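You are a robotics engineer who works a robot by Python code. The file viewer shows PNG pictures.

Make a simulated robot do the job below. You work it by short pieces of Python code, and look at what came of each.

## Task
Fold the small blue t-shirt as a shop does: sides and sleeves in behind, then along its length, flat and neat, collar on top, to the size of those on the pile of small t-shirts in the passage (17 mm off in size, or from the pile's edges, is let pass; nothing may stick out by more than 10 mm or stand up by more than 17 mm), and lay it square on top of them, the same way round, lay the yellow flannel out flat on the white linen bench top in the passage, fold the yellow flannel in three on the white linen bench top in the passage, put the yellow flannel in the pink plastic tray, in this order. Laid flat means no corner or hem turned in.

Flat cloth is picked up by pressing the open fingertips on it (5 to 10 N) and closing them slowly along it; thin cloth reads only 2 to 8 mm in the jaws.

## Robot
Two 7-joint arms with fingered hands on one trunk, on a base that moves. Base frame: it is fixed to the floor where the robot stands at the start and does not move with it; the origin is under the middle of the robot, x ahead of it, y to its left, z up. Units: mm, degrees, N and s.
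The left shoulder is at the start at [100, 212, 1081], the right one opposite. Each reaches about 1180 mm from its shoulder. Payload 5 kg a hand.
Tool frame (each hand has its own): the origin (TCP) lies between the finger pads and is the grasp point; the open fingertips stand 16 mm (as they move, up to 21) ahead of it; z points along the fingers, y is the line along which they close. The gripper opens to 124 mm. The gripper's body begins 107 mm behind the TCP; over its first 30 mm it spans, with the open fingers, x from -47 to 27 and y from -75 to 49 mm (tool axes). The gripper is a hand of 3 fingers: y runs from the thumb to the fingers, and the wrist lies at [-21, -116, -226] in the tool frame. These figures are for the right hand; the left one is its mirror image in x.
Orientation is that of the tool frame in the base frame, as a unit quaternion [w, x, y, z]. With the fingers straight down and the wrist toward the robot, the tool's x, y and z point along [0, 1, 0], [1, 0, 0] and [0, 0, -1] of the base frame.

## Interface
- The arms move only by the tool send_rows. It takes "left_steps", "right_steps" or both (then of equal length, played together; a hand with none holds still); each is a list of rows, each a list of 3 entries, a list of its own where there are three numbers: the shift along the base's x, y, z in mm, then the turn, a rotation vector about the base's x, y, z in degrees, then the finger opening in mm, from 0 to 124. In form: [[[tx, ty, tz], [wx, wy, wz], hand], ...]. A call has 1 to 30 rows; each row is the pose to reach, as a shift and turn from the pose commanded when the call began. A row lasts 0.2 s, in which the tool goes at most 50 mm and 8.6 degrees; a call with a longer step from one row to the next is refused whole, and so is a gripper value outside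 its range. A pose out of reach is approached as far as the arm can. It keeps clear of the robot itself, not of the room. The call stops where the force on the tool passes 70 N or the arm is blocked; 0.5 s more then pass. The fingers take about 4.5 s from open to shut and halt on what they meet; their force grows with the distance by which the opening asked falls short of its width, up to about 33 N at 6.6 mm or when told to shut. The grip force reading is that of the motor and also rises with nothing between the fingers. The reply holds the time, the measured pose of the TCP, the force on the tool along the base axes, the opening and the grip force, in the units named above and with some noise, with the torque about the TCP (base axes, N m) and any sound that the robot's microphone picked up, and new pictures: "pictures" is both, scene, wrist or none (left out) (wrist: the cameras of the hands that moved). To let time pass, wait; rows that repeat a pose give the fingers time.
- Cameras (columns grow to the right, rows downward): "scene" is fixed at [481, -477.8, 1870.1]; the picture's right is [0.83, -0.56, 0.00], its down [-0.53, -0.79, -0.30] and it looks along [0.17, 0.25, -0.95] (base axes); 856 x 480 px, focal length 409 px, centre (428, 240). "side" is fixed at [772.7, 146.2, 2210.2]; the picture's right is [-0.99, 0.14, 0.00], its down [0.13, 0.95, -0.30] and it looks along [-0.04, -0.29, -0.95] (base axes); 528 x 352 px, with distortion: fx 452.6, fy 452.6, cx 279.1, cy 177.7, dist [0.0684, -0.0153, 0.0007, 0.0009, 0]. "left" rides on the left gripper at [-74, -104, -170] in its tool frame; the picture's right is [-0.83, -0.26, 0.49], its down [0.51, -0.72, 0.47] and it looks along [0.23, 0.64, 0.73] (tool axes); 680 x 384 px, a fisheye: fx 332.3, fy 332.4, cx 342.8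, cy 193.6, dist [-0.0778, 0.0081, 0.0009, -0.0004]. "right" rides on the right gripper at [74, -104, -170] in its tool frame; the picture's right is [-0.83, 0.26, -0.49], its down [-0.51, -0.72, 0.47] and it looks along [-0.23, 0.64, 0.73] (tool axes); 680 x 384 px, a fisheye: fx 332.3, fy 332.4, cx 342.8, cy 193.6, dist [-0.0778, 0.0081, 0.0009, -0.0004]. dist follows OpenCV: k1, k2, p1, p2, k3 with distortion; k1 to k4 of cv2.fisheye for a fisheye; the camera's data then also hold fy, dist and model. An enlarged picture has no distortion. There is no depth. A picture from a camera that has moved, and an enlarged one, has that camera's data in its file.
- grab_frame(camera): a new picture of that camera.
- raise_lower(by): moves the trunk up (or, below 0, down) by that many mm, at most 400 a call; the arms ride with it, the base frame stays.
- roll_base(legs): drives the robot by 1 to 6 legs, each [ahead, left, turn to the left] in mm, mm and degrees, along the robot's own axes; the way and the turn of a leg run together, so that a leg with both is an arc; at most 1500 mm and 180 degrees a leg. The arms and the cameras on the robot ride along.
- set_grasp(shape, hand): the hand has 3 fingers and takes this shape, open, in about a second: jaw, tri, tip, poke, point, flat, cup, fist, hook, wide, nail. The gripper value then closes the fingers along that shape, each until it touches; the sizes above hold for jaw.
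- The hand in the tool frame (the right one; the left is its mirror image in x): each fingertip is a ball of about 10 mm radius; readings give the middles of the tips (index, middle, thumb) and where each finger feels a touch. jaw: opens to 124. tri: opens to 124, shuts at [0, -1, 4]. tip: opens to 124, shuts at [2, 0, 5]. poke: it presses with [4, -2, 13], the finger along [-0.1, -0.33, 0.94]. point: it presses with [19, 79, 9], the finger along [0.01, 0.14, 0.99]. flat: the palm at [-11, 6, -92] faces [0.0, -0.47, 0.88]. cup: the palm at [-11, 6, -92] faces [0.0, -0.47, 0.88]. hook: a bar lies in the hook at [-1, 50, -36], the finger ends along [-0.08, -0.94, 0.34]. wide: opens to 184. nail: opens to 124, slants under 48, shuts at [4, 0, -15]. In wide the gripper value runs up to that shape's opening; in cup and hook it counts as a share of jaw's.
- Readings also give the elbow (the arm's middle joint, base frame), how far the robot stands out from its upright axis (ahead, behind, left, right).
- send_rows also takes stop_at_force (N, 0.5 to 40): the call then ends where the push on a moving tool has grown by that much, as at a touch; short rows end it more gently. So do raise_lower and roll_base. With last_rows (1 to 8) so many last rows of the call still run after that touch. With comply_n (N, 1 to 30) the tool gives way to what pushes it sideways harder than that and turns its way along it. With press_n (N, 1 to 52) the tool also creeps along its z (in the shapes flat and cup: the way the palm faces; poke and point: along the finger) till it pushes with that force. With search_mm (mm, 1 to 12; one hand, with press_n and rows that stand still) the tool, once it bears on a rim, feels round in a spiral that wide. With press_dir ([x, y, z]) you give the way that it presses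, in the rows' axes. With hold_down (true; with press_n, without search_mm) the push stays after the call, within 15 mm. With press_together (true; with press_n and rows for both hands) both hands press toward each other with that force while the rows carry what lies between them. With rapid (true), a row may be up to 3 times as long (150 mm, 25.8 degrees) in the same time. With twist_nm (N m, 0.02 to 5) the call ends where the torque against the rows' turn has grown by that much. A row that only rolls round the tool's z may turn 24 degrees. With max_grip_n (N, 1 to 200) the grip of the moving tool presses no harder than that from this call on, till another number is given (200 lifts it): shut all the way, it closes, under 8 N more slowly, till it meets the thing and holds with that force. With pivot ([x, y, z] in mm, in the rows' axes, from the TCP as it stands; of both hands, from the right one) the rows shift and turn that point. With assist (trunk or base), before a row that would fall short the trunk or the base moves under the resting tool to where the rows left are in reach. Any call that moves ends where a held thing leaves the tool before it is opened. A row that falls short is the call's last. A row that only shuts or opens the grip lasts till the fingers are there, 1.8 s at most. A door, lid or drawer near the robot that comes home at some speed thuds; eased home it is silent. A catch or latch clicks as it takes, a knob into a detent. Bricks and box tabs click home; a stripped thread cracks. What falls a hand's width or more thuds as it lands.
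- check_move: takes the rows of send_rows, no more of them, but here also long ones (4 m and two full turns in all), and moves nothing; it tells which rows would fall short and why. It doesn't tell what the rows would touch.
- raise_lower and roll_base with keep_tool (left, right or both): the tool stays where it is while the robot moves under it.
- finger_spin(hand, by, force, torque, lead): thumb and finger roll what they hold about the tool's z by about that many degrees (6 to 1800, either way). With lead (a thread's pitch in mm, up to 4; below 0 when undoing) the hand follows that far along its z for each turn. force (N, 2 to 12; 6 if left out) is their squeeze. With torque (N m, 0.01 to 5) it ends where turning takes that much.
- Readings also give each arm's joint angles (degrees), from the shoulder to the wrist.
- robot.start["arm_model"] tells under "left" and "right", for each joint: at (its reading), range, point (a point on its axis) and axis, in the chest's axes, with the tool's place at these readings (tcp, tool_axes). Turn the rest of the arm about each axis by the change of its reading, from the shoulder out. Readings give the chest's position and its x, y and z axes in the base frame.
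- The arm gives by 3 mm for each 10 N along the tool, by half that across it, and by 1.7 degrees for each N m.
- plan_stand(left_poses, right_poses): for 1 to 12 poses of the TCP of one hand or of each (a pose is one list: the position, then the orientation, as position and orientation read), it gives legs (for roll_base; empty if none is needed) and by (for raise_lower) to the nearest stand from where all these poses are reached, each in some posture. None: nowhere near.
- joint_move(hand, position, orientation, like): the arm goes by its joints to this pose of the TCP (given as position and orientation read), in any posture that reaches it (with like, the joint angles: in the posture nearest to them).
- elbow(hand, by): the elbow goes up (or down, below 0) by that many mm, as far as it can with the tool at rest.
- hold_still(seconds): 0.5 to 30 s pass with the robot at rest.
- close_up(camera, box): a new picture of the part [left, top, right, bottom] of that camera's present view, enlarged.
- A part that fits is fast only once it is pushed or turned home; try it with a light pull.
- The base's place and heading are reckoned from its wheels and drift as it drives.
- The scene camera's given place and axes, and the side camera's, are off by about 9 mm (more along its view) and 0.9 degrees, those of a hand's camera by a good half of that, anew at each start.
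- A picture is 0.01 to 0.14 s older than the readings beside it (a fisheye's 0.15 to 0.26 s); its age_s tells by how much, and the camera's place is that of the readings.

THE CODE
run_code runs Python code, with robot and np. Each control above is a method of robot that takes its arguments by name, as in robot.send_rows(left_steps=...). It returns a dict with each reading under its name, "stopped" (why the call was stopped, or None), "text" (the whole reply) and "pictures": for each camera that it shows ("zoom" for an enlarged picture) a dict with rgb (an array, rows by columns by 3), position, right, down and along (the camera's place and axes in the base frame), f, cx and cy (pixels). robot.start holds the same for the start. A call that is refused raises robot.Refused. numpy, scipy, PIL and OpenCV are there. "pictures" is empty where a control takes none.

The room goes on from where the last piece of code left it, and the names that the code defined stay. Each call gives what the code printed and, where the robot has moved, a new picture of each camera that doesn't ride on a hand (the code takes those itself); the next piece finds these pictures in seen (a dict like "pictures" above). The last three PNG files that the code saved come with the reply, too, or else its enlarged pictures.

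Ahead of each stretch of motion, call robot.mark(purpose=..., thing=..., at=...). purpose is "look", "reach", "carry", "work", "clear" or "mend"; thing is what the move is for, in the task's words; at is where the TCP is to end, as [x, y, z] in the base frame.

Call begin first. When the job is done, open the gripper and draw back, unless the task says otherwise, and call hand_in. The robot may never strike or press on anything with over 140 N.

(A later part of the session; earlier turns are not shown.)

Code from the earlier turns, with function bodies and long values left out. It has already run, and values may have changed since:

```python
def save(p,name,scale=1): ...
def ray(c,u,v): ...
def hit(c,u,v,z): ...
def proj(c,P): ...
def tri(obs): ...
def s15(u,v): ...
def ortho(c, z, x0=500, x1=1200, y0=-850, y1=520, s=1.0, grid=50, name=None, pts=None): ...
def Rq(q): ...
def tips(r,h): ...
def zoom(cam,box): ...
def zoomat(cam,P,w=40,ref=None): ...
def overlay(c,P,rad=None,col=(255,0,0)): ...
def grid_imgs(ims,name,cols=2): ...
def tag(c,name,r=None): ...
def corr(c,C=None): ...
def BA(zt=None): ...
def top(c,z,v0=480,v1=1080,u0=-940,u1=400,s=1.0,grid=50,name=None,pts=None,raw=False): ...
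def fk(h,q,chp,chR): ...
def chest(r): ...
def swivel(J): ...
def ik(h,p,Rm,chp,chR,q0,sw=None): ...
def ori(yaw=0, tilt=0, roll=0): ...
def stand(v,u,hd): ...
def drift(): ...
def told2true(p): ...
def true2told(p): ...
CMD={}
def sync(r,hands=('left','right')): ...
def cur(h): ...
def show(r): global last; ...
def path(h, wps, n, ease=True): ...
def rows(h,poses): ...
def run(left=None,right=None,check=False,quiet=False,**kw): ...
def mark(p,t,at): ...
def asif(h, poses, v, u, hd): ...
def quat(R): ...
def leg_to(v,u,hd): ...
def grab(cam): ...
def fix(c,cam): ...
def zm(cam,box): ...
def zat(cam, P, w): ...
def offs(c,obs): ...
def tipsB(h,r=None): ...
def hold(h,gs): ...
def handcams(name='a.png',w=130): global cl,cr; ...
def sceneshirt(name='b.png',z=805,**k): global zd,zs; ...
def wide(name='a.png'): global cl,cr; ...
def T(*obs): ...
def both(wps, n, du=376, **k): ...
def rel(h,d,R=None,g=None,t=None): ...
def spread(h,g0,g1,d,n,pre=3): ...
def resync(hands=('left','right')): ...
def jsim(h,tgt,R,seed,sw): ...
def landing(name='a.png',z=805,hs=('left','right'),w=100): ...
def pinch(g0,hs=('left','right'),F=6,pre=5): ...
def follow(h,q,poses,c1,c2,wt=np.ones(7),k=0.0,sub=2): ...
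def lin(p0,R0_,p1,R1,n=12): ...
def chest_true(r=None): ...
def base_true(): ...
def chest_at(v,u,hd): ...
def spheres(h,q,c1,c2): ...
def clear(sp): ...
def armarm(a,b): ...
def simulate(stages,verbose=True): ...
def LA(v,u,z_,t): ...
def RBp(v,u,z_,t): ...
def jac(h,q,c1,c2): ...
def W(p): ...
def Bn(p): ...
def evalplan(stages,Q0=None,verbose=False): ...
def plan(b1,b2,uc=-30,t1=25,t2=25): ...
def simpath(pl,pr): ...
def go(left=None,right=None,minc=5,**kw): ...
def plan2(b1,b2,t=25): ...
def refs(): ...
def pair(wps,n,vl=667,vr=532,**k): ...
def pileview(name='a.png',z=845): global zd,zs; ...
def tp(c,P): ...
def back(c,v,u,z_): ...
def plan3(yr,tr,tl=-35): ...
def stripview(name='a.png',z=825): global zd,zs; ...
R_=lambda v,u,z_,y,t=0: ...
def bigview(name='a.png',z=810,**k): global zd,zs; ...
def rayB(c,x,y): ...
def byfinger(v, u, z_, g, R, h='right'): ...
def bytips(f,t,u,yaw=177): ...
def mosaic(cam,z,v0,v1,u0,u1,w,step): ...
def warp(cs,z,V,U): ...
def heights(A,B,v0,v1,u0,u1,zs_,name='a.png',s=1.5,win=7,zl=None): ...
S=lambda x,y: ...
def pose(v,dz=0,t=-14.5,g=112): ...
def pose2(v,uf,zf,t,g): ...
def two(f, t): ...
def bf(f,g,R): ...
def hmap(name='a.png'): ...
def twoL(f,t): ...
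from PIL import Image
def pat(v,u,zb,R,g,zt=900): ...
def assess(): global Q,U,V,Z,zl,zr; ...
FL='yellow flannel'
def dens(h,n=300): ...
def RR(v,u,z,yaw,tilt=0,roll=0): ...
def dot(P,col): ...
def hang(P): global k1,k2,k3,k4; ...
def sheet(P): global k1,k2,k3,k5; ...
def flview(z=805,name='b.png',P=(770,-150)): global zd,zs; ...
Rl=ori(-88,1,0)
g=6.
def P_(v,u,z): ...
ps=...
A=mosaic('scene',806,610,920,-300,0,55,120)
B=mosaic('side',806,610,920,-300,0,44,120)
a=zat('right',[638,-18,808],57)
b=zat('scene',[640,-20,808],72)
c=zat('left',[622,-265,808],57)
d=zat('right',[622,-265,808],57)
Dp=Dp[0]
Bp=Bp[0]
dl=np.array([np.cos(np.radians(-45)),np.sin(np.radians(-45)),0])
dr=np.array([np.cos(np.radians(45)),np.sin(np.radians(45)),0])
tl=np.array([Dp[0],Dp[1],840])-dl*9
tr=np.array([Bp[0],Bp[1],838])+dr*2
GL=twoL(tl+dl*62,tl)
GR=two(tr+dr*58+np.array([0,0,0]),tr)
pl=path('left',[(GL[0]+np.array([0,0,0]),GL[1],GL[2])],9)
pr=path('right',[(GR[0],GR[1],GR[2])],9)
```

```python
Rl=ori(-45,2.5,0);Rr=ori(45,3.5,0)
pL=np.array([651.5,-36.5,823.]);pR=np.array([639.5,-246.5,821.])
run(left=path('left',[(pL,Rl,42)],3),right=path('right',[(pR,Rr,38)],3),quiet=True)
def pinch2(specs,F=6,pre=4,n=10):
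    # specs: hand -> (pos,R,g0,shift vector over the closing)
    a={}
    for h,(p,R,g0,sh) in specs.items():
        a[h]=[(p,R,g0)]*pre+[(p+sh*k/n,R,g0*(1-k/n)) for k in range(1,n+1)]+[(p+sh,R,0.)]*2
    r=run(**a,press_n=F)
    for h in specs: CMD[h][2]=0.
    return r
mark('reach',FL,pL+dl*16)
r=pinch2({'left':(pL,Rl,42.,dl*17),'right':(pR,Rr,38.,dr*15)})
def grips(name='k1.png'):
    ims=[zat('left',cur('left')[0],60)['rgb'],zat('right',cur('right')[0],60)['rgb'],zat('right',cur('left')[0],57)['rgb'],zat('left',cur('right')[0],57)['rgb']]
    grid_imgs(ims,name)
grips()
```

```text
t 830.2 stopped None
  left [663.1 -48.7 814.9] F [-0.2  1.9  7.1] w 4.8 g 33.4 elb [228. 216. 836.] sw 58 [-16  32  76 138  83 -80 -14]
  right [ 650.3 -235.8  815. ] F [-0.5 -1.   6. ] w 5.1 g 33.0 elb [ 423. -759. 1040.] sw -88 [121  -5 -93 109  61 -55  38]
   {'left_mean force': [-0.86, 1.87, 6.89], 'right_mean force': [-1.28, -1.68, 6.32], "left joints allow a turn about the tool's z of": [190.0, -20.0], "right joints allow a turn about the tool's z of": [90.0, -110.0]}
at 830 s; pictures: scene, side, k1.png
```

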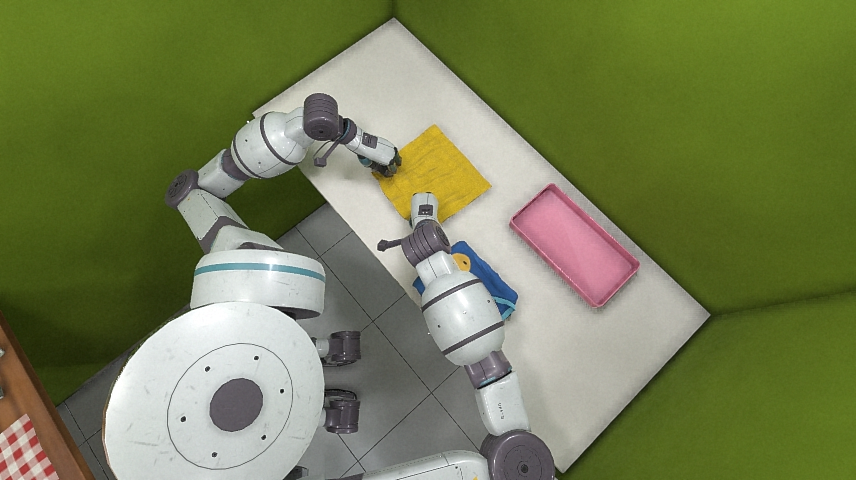

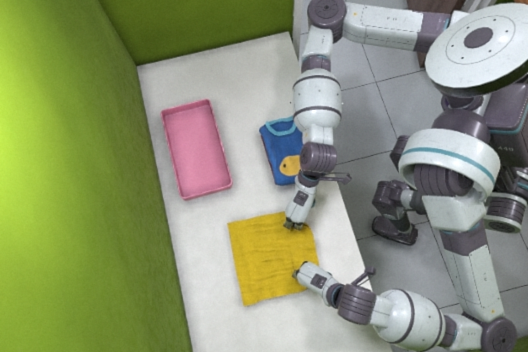

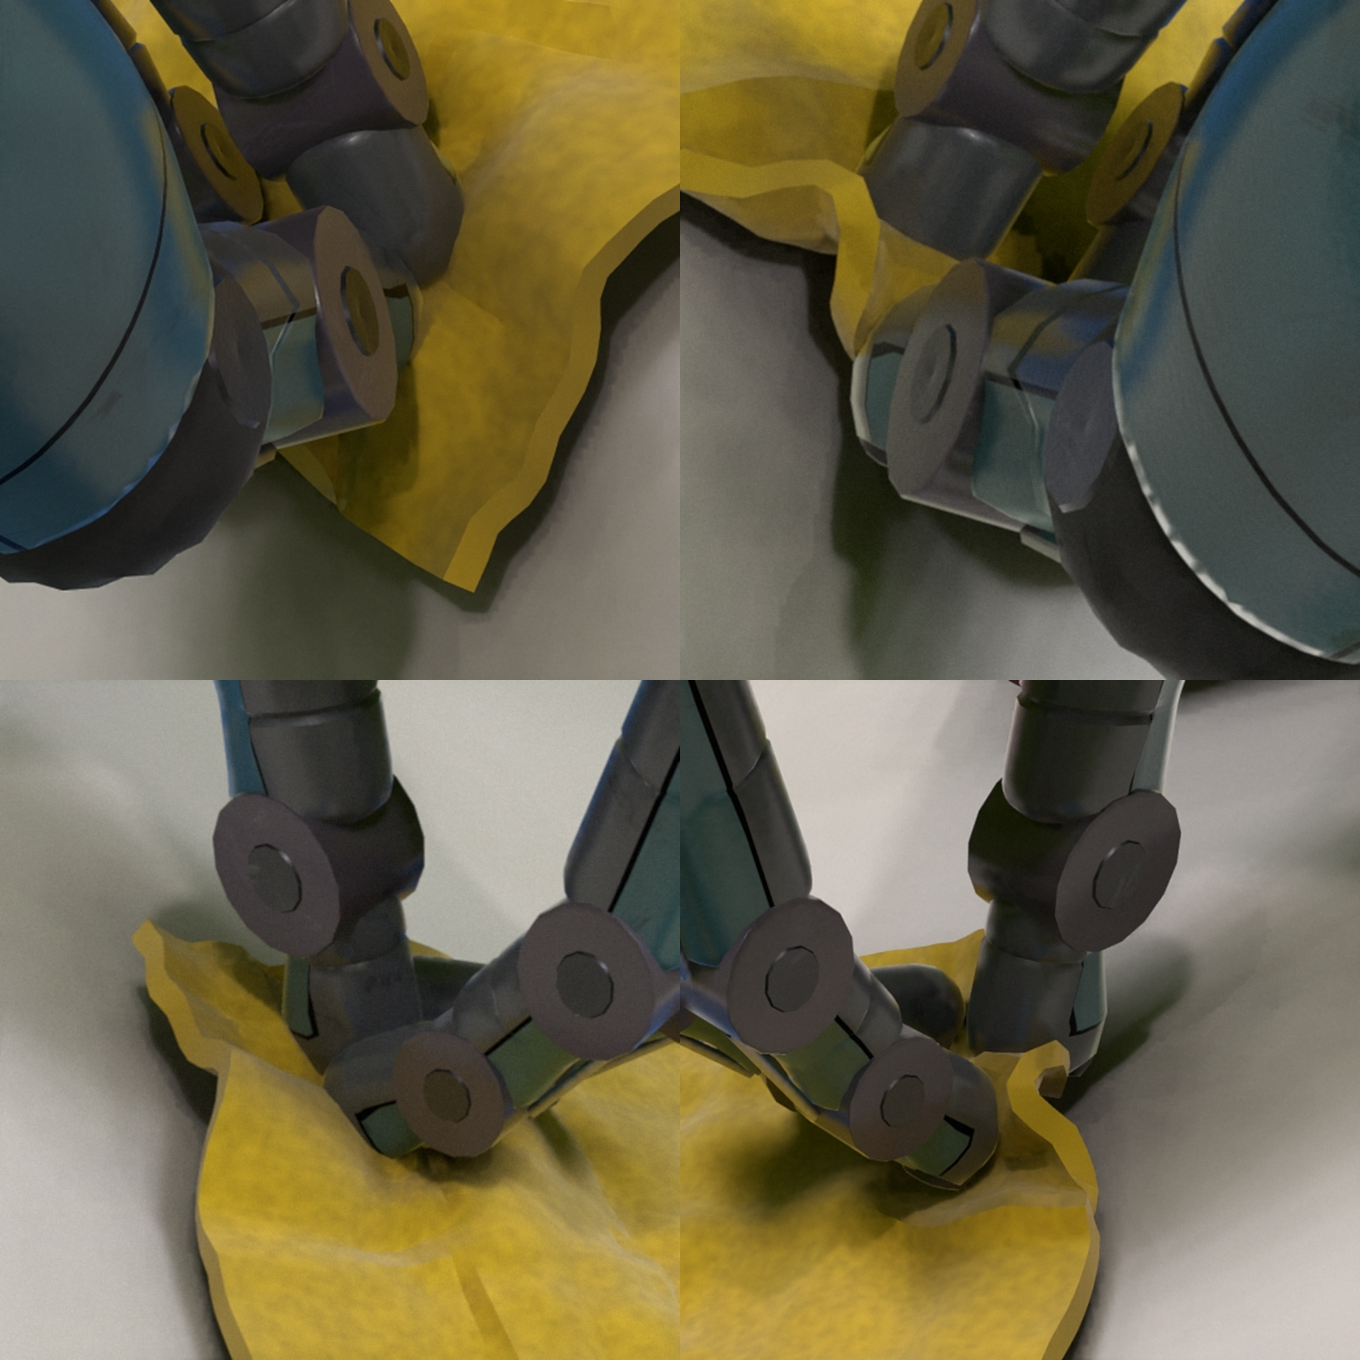

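```python
pL,RL0,_=cur('left');pR,RR0,_=cur('right')
mark('work',FL,pL+np.array([14,0,42]))
r=go(left=path('left',[(pL+np.array([3,0,20]),RL0,0),(pL+np.array([14,0,42]),RL0,0)],6),right=path('right',[(pR+np.array([3,0,20]),RR0,0),(pR+np.array([14,0,42]),RR0,0)],6))
grips();flview(P=(760,-150))
```

```text
sim left [-16  36  81 137  87 -83 -11] err 0 (58, 'barrel/bench')
sim right [124  -6 -90 107  66 -56  36] err 0 (74, 'thumb/pile')
sim arm-arm (109, 'knuck/knuck')
t 831.5 stopped stopped in row 4 (left hand): the held thing left the tool; the commanded pose is now the measured one
  left [667.4 -48.9 834.9] F [-0.2  0.   0. ] w 0.0 g 0.1 elb [242. 222. 844.] sw 58 [-16  34  78 138  85 -81 -13]
  right [ 653.2 -236.   833.4] F [-1.6 -0.6 -1.3] w 0.0 g 33.1 elb [ 424. -757. 1051.] sw -88 [123  -5 -91 109  63 -56  37]
   {"left joints allow a turn about the tool's z of": [170.0, -20.0], "right joints allow a turn about the tool's z of": [90.0, -110.0], 'stopped in row 4 (left hand)': 'the held thing left the tool; the commanded pose is now the measured one'}
clock: 831.5
left_position: [674.0, 34.3, 834.9]
left_orientation: [0.021, 0.899, 0.438, 0.008]
left_contact_force: [-0.2, 0.0, 0.0]
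left_moment: [-0.01, -0.04, 0.03]
left_grip_width: 0.0
left_grip_force: 0.1
left_shape: jaw
left_fingertips: [[-9.4, 11.4, 4.7], [14.9, 8.2, 4.8], [0.1, -6.8, 4.3]]
left_joint angles: [-15.8, 33.5, 78.4, 137.6, 85.2, -81.2, -12.9]
left_elbow: [218.0, 250.0, 844.0]
right_position: [683.3, -153.1, 833.4]
right_orientation: [0.013, 0.327, 0.944, 0.028]
right_contact_force: [-1.5, -0.8, -1.3]
right_moment: [0.23, -0.3, -0.11]
right_grip_width: 0.0
right_grip_force: 3
at 831 s; pictures: scene, side, k1.png, b.png
```

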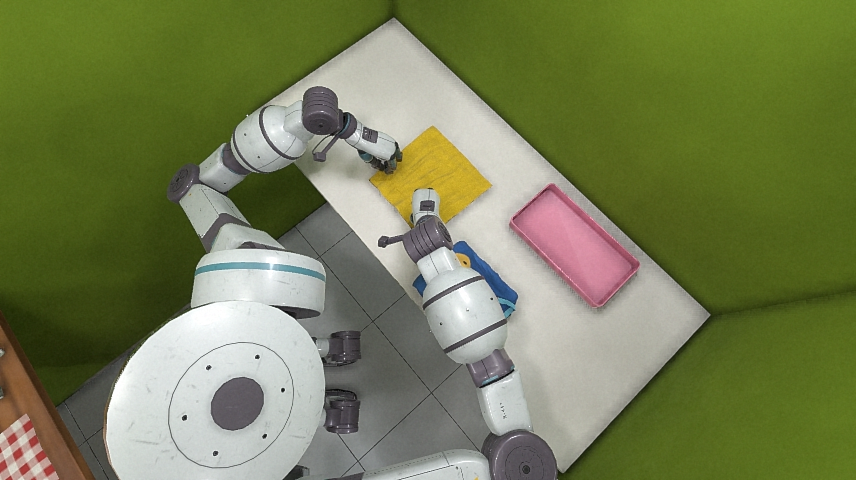

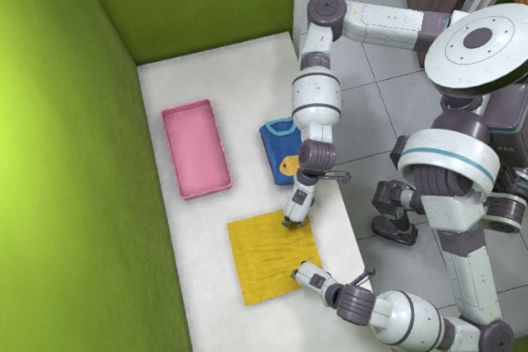

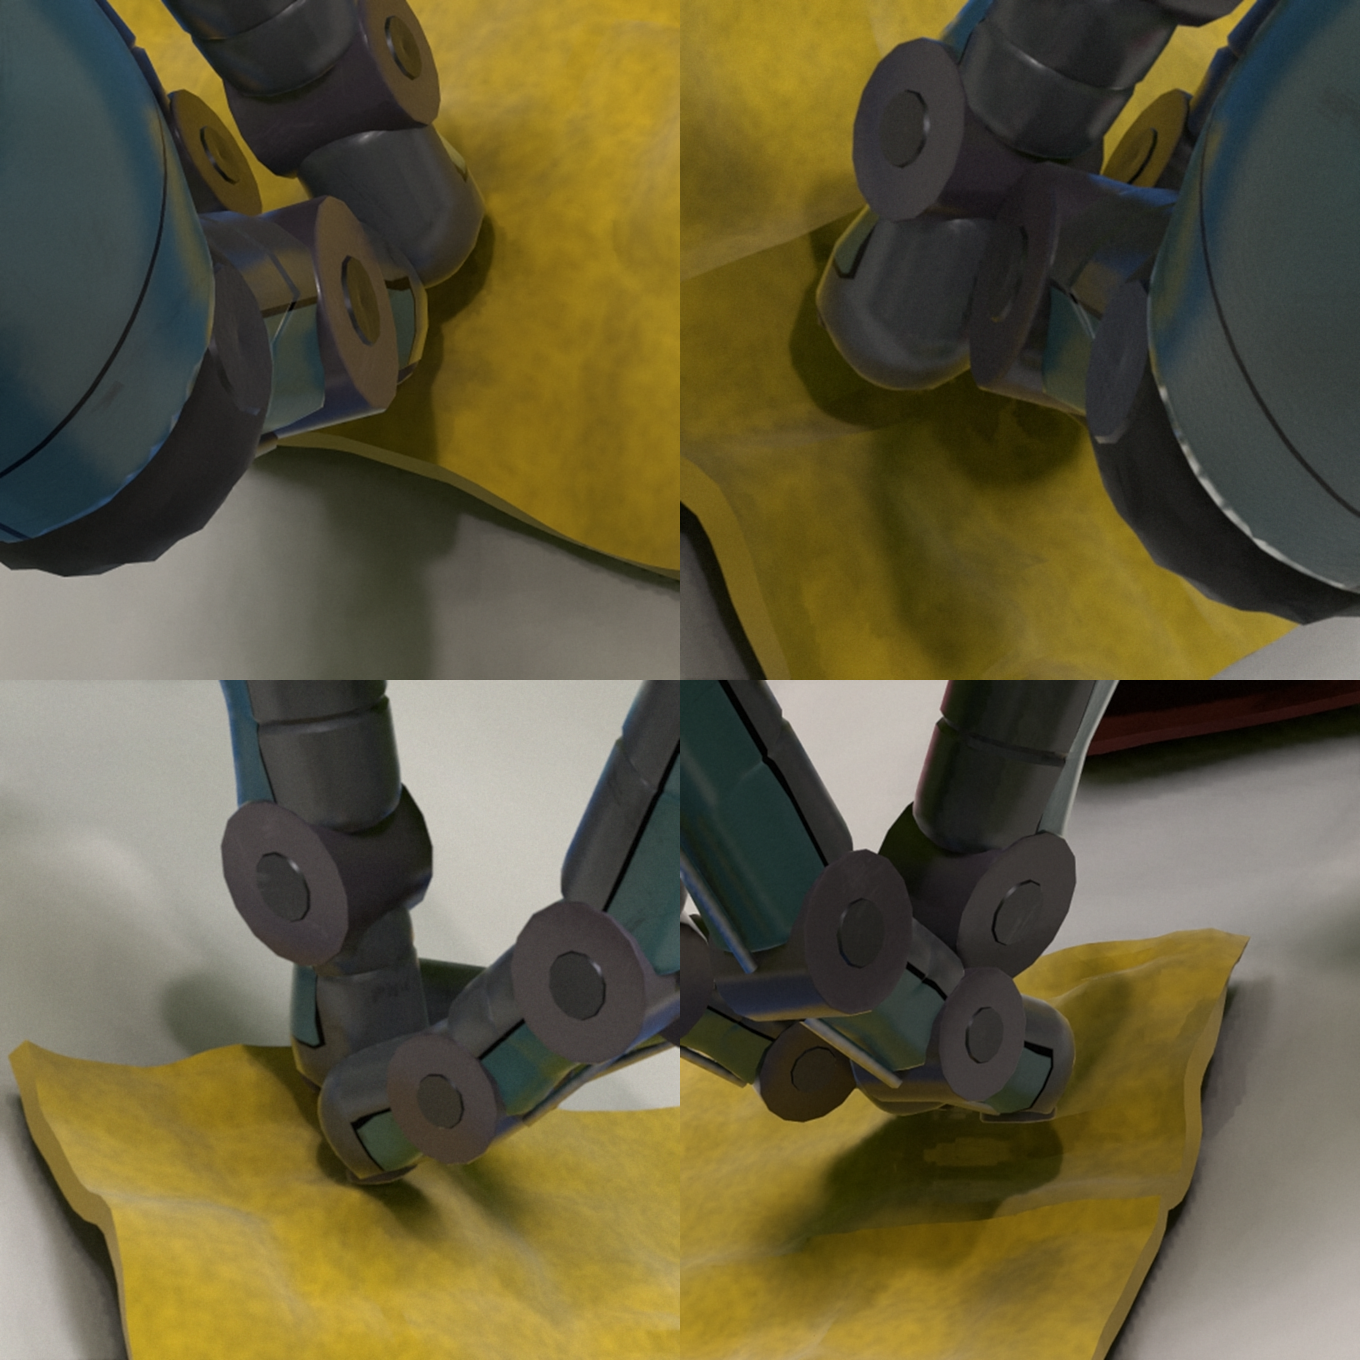

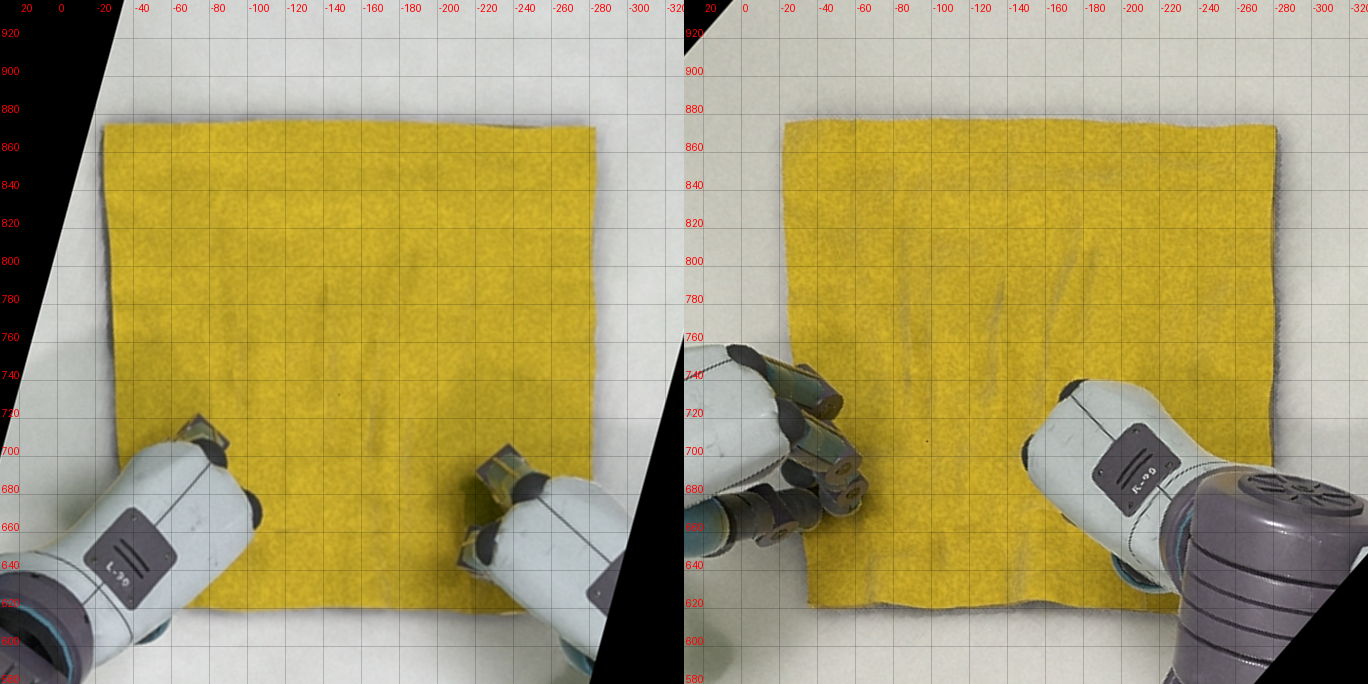

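```python
a=zat('right',[622,-35,812],57);b=zat('left',[622,-35,812],70);c=zat('left',[620,-262,812],57);d=zat('right',[620,-262,812],70)
grid_imgs([a['rgb'],b['rgb'],c['rgb'],d['rgb']],'k1.png')
e=zat('scene',[630,-50,808],72);Image.fromarray(e['rgb']).save('k2.png')
```

```text
at 831 s; pictures: k1.png, k2.png
```

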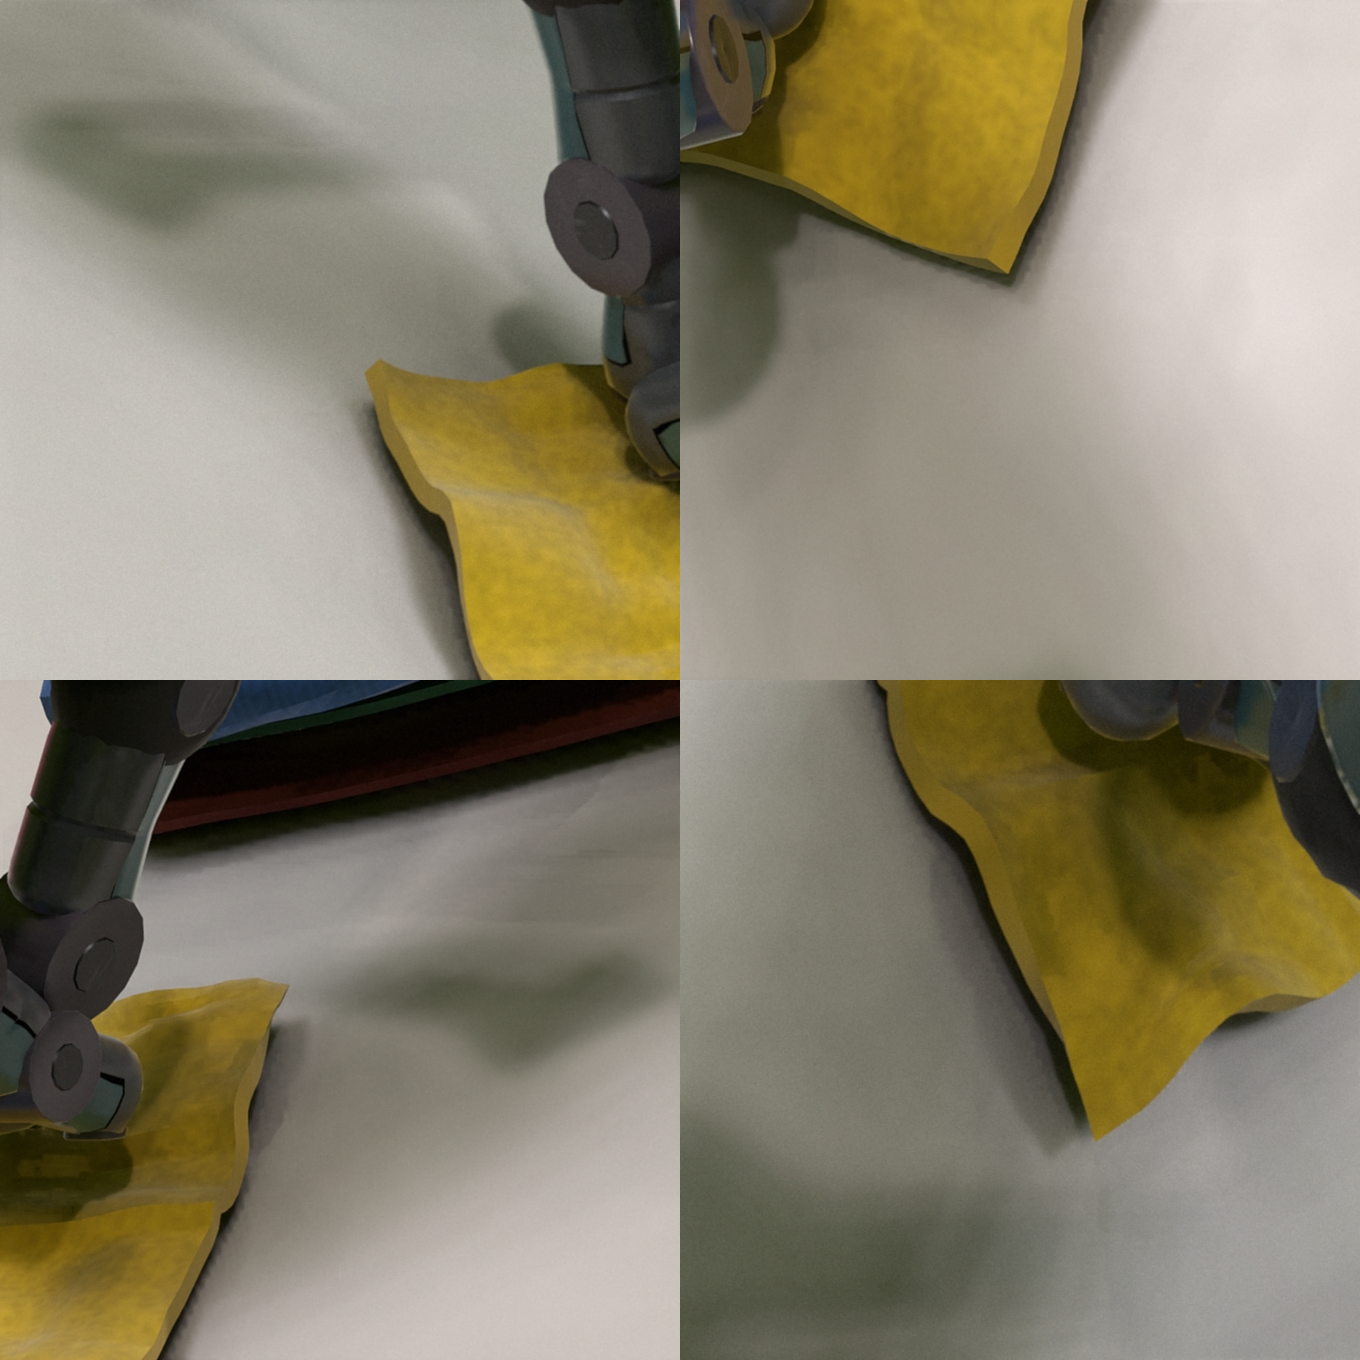

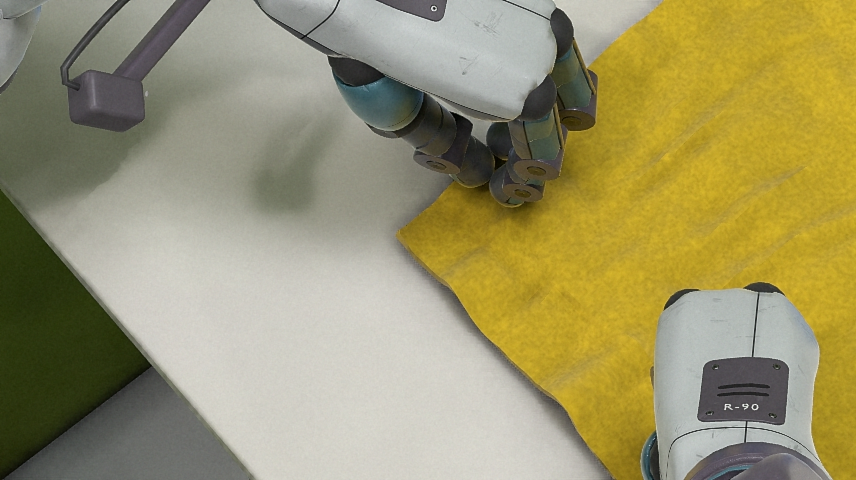

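```python
print('D',T((a,374,366),(b,997-680,265),(e,398,236)));print('B',T((c,288,985-680),(d,1097-680,1140-680)))
print('Dkink',T((a,445,497),(b,1083-680,20)))
```

```text
D (array([618.6, -41.5, 818.1]), [2.0, 2.3, 2.1])
B (array([ 621.9, -282. ,  812.8]), [2.1, 2.1])
Dkink (array([619.2, -76.2, 821.8]), [1.0, 1.0])
at 831 s; pictures: none, as the robot has not moved
```

```python
for yl,yr in((-12,12),(-20,20)):
  print('==',yl,yr)
  evalplan([dict(name='pinch',left=RR(794,-60,818,yl,2),right=RR(793,-244,816,yr,2),n=8),
          dict(name='lift',left=RR(765,-60,900,yl,2),right=RR(765,-244,900,yr,2),n=3),
          dict(name='lay',left=RR(850,-60,825,yl,-8),right=RR(850,-244,825,yr,-8),n=4),
          dict(name='pinch2',left=RR(780,-60,818,yl,2),right=RR(780,-244,816,yr,2),n=4),
          dict(name='lift2',left=RR(810,-60,905,yl,2),right=RR(810,-244,905,yr,2),n=3),
          dict(name='lay2',left=RR(725,-60,830,yl,20),right=RR(725,-244,830,yr,20),n=4)],verbose=True)
```

```text
== -12 12
pinch arm-arm (37, 'cam/cam')
     l [-11  46  65 133  56 -80  27] err 0 (47, 'barrel/bench') elb [351 227 861]
     r [122 -16 -92  89  52 -67  60] err 0 (72, 'knuck/bench') elb [ 461 -677 1045]
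lift arm-arm (37, 'cam/cam')
     l [-10  49  76 136  64 -90  29] err 0 (63, 'elbow/Lwall') elb [371 232 878]
     r [127 -15 -86  94  58 -73  61] err 0 (100, 'knuck/bench') elb [ 458 -689 1091]
lay arm-arm (28, 'cam/cam')
     l [-10  59  63 120  63 -85  28] err 0 (59, 'elbow/bench') elb [439 231 920]
     r [123 -22 -89  72  66 -70  45] err 14 (79, 'knuck/bench') elb [ 476 -629 1056]
pinch2 arm-arm (28, 'cam/cam')
     l [-12  45  66 134  56 -80  27] err 0 (49, 'barrel/bench') elb [338 231 864]
     r [122 -15 -92  92  52 -68  62] err 0 (72, 'knuck/bench') elb [ 459 -683 1047]
lift2 arm-arm (37, 'cam/cam')
     l [-10  54  74 130  63 -88  28] err 0 (61, 'elbow/Lwall') elb [404 234 900]
     r [128 -17 -86  86  59 -70  56] err 0 (102, 'knuck/bench') elb [ 465 -669 1094]
lay2 arm-arm (42, 'cam/cam')
     l [  8  20  69 143  49 -80   4] err 22 (-11, 'barrel/bench') elb [251  84 692]
     r [120  -9 -96 110  27 -70  80] err 0 (70, 'thumb/bench') elb [ 436 -731 1030]
== -20 20
pinch arm-arm (72, 'cam/cam')
     l [-11  46  66 131  61 -78  17] err 0 (47, 'barrel/bench') elb [348 229 862]
     r [122 -15 -92  89  56 -62  51] err 0 (72, 'knuck/bench') elb [ 457 -687 1046]
lift arm-arm (72, 'cam/cam')
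     l [-11  49  77 134  69 -87  20] err 0 (61, 'elbow/Lwall') elb [366 234 880]
     r [127 -13 -86  94  61 -68  52] err 0 (100, 'knuck/bench') elb [ 454 -699 1092]
lay arm-arm (57, 'cam/cam')
     l [-12  59  64 119  67 -82  19] err 0 (59, 'elbow/Lwall') elb [437 233 924]
     r [123 -22 -89  71  69 -67  36] err 12 (79, 'knuck/bench') elb [ 475 -632 1058]
pinch2 arm-arm (57, 'cam/cam')
     l [-13  45  68 132  62 -77  18] err 0 (50, 'barrel/bench') elb [335 232 866]
     r [122 -14 -92  91  56 -63  53] err 0 (72, 'knuck/bench') elb [ 455 -693 1046]
lift2 arm-arm (72, 'cam/cam')
     l [-11  53  75 129  69 -85  20] err 0 (59, 'elbow/Lwall') elb [399 236 902]
     r [127 -16 -86  86  63 -66  47] err 0 (102, 'knuck/bench') elb [ 462 -678 1094]
lay2 arm-arm (81, 'cam/cam')
     l [ -4  24  71 142  59 -69   4] err 9 (22, 'barrel/bench') elb [218 151 753]
     r [118  -6 -95 110  29 -62  71] err 0 (69, 'barrel/pile') elb [ 424 -750 1013]
at 831 s; pictures: none, as the robot has not moved
```

```python
for base in ([40,-340,-22],[25,-370,-15],[20,-400,-8],[20,-340,-15],[15,-420,0]):
  yl,yr=-15,15
  print('==',base)
  Q0=None
  w,E,Qq=evalplan([dict(name='up',left=RR(720,-55,880,-30,2),right=RR(710,-244,880,30,2),n=4),dict(name='base',base=base,n=5),
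          dict(name='pinch',left=RR(794,-60,818,yl,2),right=RR(793,-244,816,yr,2),n=4),
          dict(name='lift',left=RR(775,-60,900,yl,2),right=RR(775,-244,900,yr,2),n=3),
          dict(name='lay',left=RR(865,-60,825,yl,-15),right=RR(865,-244,825,yr,-15),n=4),
          dict(name='pinch2',left=RR(785,-60,818,yl,2),right=RR(785,-244,816,yr,2),n=4),
          dict(name='lift2',left=RR(810,-60,905,yl,2),right=RR(810,-244,905,yr,2),n=3),
          dict(name='lay2',left=RR(720,-60,830,yl,20),right=RR(720,-244,830,yr,20),n=4)],verbose=(base[0] in(25,20) and base[1]<-350))
  print(w,E)
```

```text
== [40, -340, -22]
(50, 'pinch2 left elbow/Lwall') 18
== [25, -370, -15]
up arm-arm (111, 'knuck/knuck')
     l [-15  42  80 137  77 -83   8] err 0 (57, 'elbow/Lwall') elb [309 238 873]
     r [126  -9 -88 102  63 -64  48] err 0 (91, 'elbow/Rwall') elb [ 439 -731 1084]
base arm-arm (115, 'knuck/knuck')
     l [-10  66  62 125  79 -71   7] err 0 (49, 'elbow/Lwall') elb [268 246 957]
     r [127   0 -88 101  60 -67  55] err 0 (90, 'elbow/Rwall') elb [ 495 -751 1087]
pinch arm-arm (50, 'cam/cam')
     l [-11  74  50 120  64 -61  28] err 0 (49, 'elbow/Lwall') elb [318 244 996]
     r [123  -6 -92  88  52 -68  64] err 0 (72, 'knuck/bench') elb [ 507 -704 1053]
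lift arm-arm (50, 'cam/cam')
     l [ -9  74  59 122  70 -72  26] err 0 (50, 'elbow/Lwall') elb [319 244 995]
     r [128  -5 -87  91  58 -73  63] err 0 (100, 'knuck/bench') elb [ 506 -711 1100]
lay arm-arm (22, 'cam/cam')
     l [-15  95  47 100  84 -65  23] err 0 (55, 'elbow/Lwall') elb [ 440  202 1106]
     r [124 -18 -88  56  73 -74  39] err 0 (74, 'knuck/bench') elb [ 518 -603 1066]
pinch2 arm-arm (30, 'cam/cam')
     l [-12  73  51 121  64 -62  28] err 0 (50, 'elbow/Lwall') elb [311 245 991]
     r [124  -5 -93  89  53 -68  66] err 0 (72, 'knuck/bench') elb [ 506 -707 1063]
lift2 arm-arm (50, 'cam/cam')
     l [ -8  78  57 117  71 -69  26] err 0 (51, 'elbow/Lwall') elb [ 345  240 1019]
     r [130  -7 -88  85  60 -70  60] err 0 (102, 'knuck/bench') elb [ 508 -697 1111]
lay2 arm-arm (56, 'cam/cam')
     l [-12  53  54 135  51 -53  25] err 0 (50, 'elbow/Lwall') elb [177 227 889]
     r [124   0 -98 109  27 -72  86] err 0 (70, 'thumb/bench') elb [ 494 -750 1054]
(49, 'base left elbow/Lwall') 0
== [20, -400, -8]
up arm-arm (111, 'knuck/knuck')
     l [-15  42  80 137  77 -83   8] err 0 (57, 'elbow/Lwall') elb [309 238 873]
     r [126  -9 -88 102  63 -64  48] err 0 (91, 'elbow/Rwall') elb [ 439 -731 1084]
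base arm-arm (115, 'knuck/knuck')
     l [ -9  76  55 121  82 -64   6] err 0 (48, 'elbow/Lwall') elb [ 251  245 1007]
     r [127   4 -88 103  58 -69  59] err 0 (83, 'elbow/Rwall') elb [ 524 -758 1087]
pinch arm-arm (50, 'cam/cam')
     l [-13  86  45 115  68 -52  30] err 0 (50, 'elbow/Lwall') elb [ 311  237 1061]
     r [123  -1 -92  90  51 -70  67] err 0 (72, 'knuck/bench') elb [ 533 -715 1054]
lift arm-arm (50, 'cam/cam')
     l [ -8  84  52 118  73 -63  27] err 0 (55, 'elbow/Lwall') elb [ 300  240 1053]
     r [128   0 -87  93  57 -75  67] err 0 (100, 'knuck/bench') elb [ 533 -720 1100]
lay arm-arm (22, 'cam/cam')
     l [-18 107  45  95  91 -58  20] err 0 (64, 'elbow/Lwall') elb [ 432  175 1156]
     r [124 -12 -88  59  72 -75  43] err 0 (74, 'knuck/bench') elb [ 541 -624 1065]
pinch2 arm-arm (30, 'cam/cam')
     l [-12  85  45 117  67 -53  30] err 0 (56, 'elbow/Lwall') elb [ 303  239 1053]
     r [124  -1 -93  91  52 -70  69] err 0 (72, 'knuck/bench') elb [ 533 -717 1062]
lift2 arm-arm (50, 'cam/cam')
     l [ -7  89  50 113  75 -60  26] err 0 (58, 'elbow/Lwall') elb [ 327  232 1080]
     r [130  -2 -88  87  59 -72  63] err 0 (102, 'knuck/bench') elb [ 534 -709 1110]
lay2 arm-arm (56, 'cam/cam')
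     l [-11  64  48 131  51 -47  28] err 0 (51, 'elbow/Lwall') elb [171 235 936]
     r [124   4 -98 110  27 -75  88] err 0 (70, 'thumb/bench') elb [ 525 -752 1056]
(48, 'base left elbow/Lwall') 0
== [20, -340, -15]
(19, 'base left elbow/Lwall') 0
== [15, -420, 0]
(39, 'base left elbow/Lwall') 0
at 831 s; pictures: none, as the robot has not moved
```

```python
yl,yr=-15,15;BASE=[38,-372,-14]
print(evalplan([dict(name='up',left=RR(794,-60,860,yl,2),right=RR(793,-244,858,yr,2),n=8),dict(name='base',base=BASE,n=5),
          dict(name='pinch',left=RR(794,-60,818,yl,2),right=RR(793,-244,816,yr,2),n=4),
          dict(name='lay',left=RR(865,-60,825,yl,-15),right=RR(865,-244,825,yr,-15),n=4),
          dict(name='lay2',left=RR(720,-60,830,yl,20),right=RR(720,-244,830,yr,20),n=4)])[:2])
CMD['left'][2]=0.;CMD['right'][2]=0.
pl=path('left',[([700,-52,862],ori(-36,2),18),([794,-60,856],ori(yl,1.8),64)],13);pr=path('right',[([690,-238,860],ori(36,2),18),([793,-244,854],ori(yr,1.8),64)],13)
mark('reach',FL,[794,-60,818])
r=go(left=pl,right=pr)
r=robot.roll_base(legs=[leg_to(*BASE)],keep_tool='both'); show(r); sync(r); print(base_true())
landing('k1.png',806,w=110); flview(P=(760,-150))
```

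```text
((49, 'pinch left elbow/Lwall'), 0)
sim left [-13  49  71 132  62 -81  25] err 0 (56, 'elbow/Lwall')
sim right [125 -16 -90  89  57 -66  57] err 0 (88, 'thumb/pile')
sim arm-arm (50, 'cam/cam')
t 834.6 stopped None
  left [794.6 -59.5 856. ] F [-0.2  0.2 -0.3] w 48.1 g 0.2 elb [366. 238. 887.] sw 61 [-13  49  71 132  62 -82  25]
  right [ 793.1 -244.2  853.6] F [-1.2  0.1 -1.3] w 46.5 g 0.1 elb [ 461. -681. 1073.] sw -89 [125 -16 -90  89  58 -66  56]
   {"left joints allow a turn about the tool's z of": [160.0, -90.0], "right joints allow a turn about the tool's z of": [40.0, -80.0]}
t 837.9 stopped None
  left [795.  -62.9 855.1] F [-0.4 -0.2 -0.5] w 61.4 g 0.1 elb [329. 243. 995.] sw 77 [ -8  74  52 121  67 -66  27]
  right [ 793.9 -247.3  853.9] F [-0.7 -0.4 -1.4] w 61.2 g 0.1 elb [ 522. -714. 1076.] sw -89 [126  -4 -90  91  55 -71  65]
(array([  39.08023183, -372.03163237,    0.        ]), np.float64(-14.2))
at 838 s; pictures: scene, side, k1.png, b.png
```

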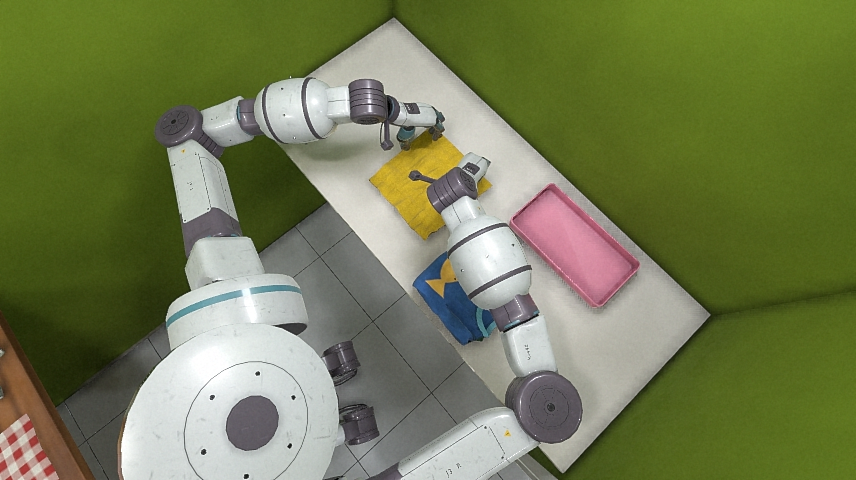

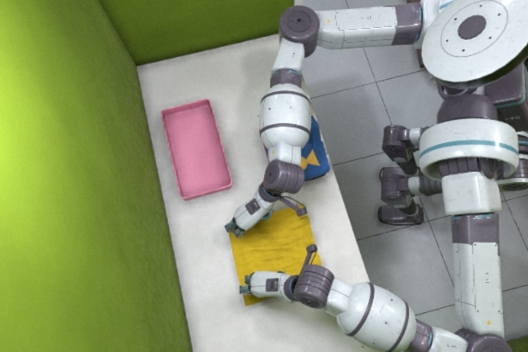

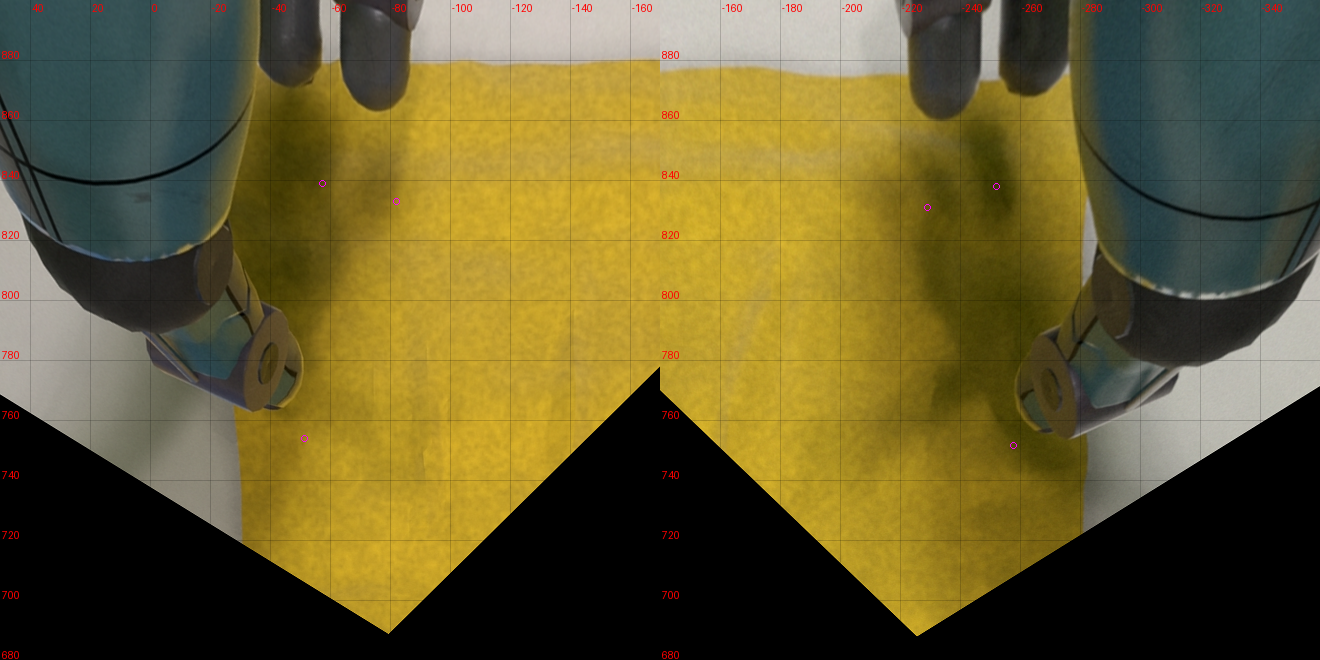

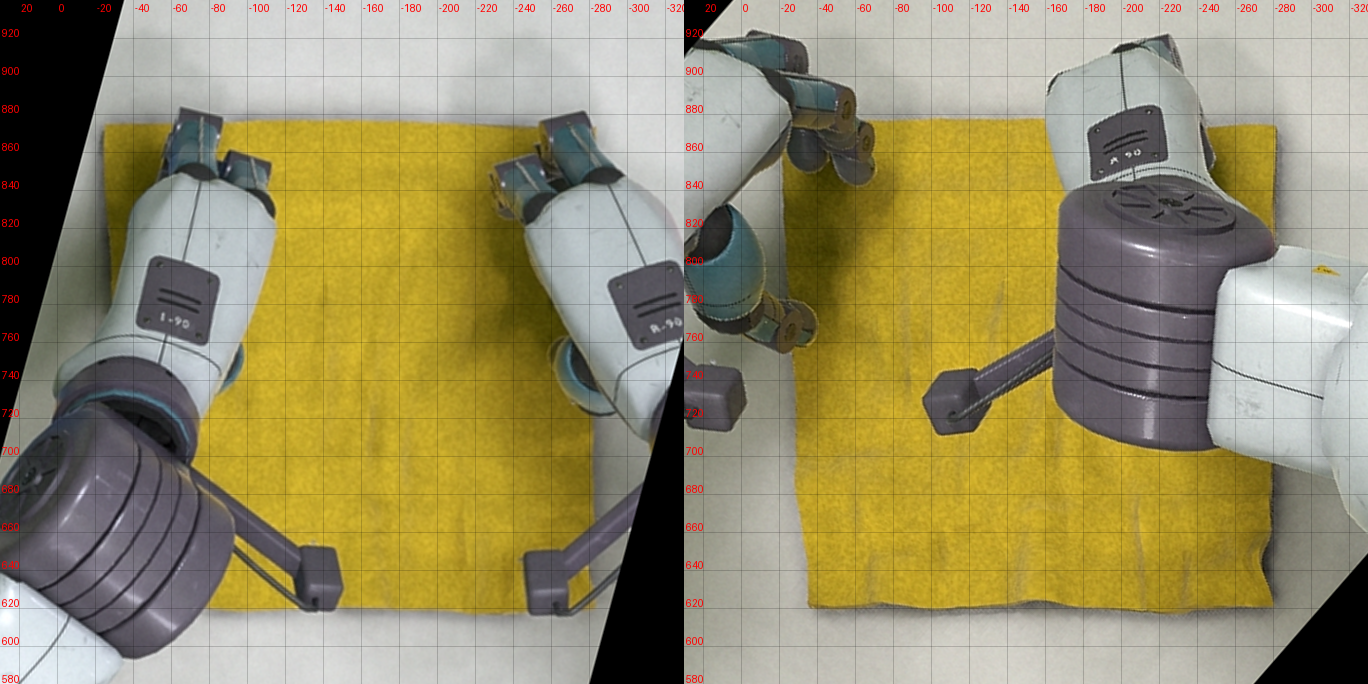

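```python
Rl=ori(-9,1.8,0);Rr=ori(9,2.2,0)
pL=np.array([795,-57,826.]);pR=np.array([792,-249,824.])
mark('reach',FL,[795,-57,816])
go(left=path('left',[(pL,Rl,64)],4),right=path('right',[(pR,Rr,64)],4),quiet=True)
z0=np.zeros(3)
r=pinch2({'left':(pL,Rl,64.,z0),'right':(pR,Rr,64.,z0)},F=8,pre=5,n=16)
grips();flview(P=(760,-150))
```

```text
sim left [ -9  74  49 122  60 -65  35] err 0 (51, 'elbow/Lwall')
sim right [124  -5 -92  91  51 -74  72] err 0 (81, 'knuck/bench')
sim arm-arm (32, 'cam/cam')
t 848.8 stopped None
  left [794.6 -56.6 816.7] F [0.9 2.8 9.7] w 5.3 g 32.7 elb [321. 243. 986.] sw 79 [ -8  73  47 122  59 -64  36]
  right [ 791.5 -249.5  814.3] F [-1.3 -2.7  8.4] w 9.7 g 32.9 elb [ 523. -706. 1049.] sw -89 [122  -5 -92  91  49 -74  72]
   {'left_mean force': [0.13, 0.15, 7.48], 'right_mean force': [-0.32, -0.36, 7.34], "left joints allow a turn about the tool's z of": [200.0, -130.0], "right joints allow a turn about the tool's z of": [70.0, -130.0]}
at 849 s; pictures: scene, side, k1.png, b.png
```

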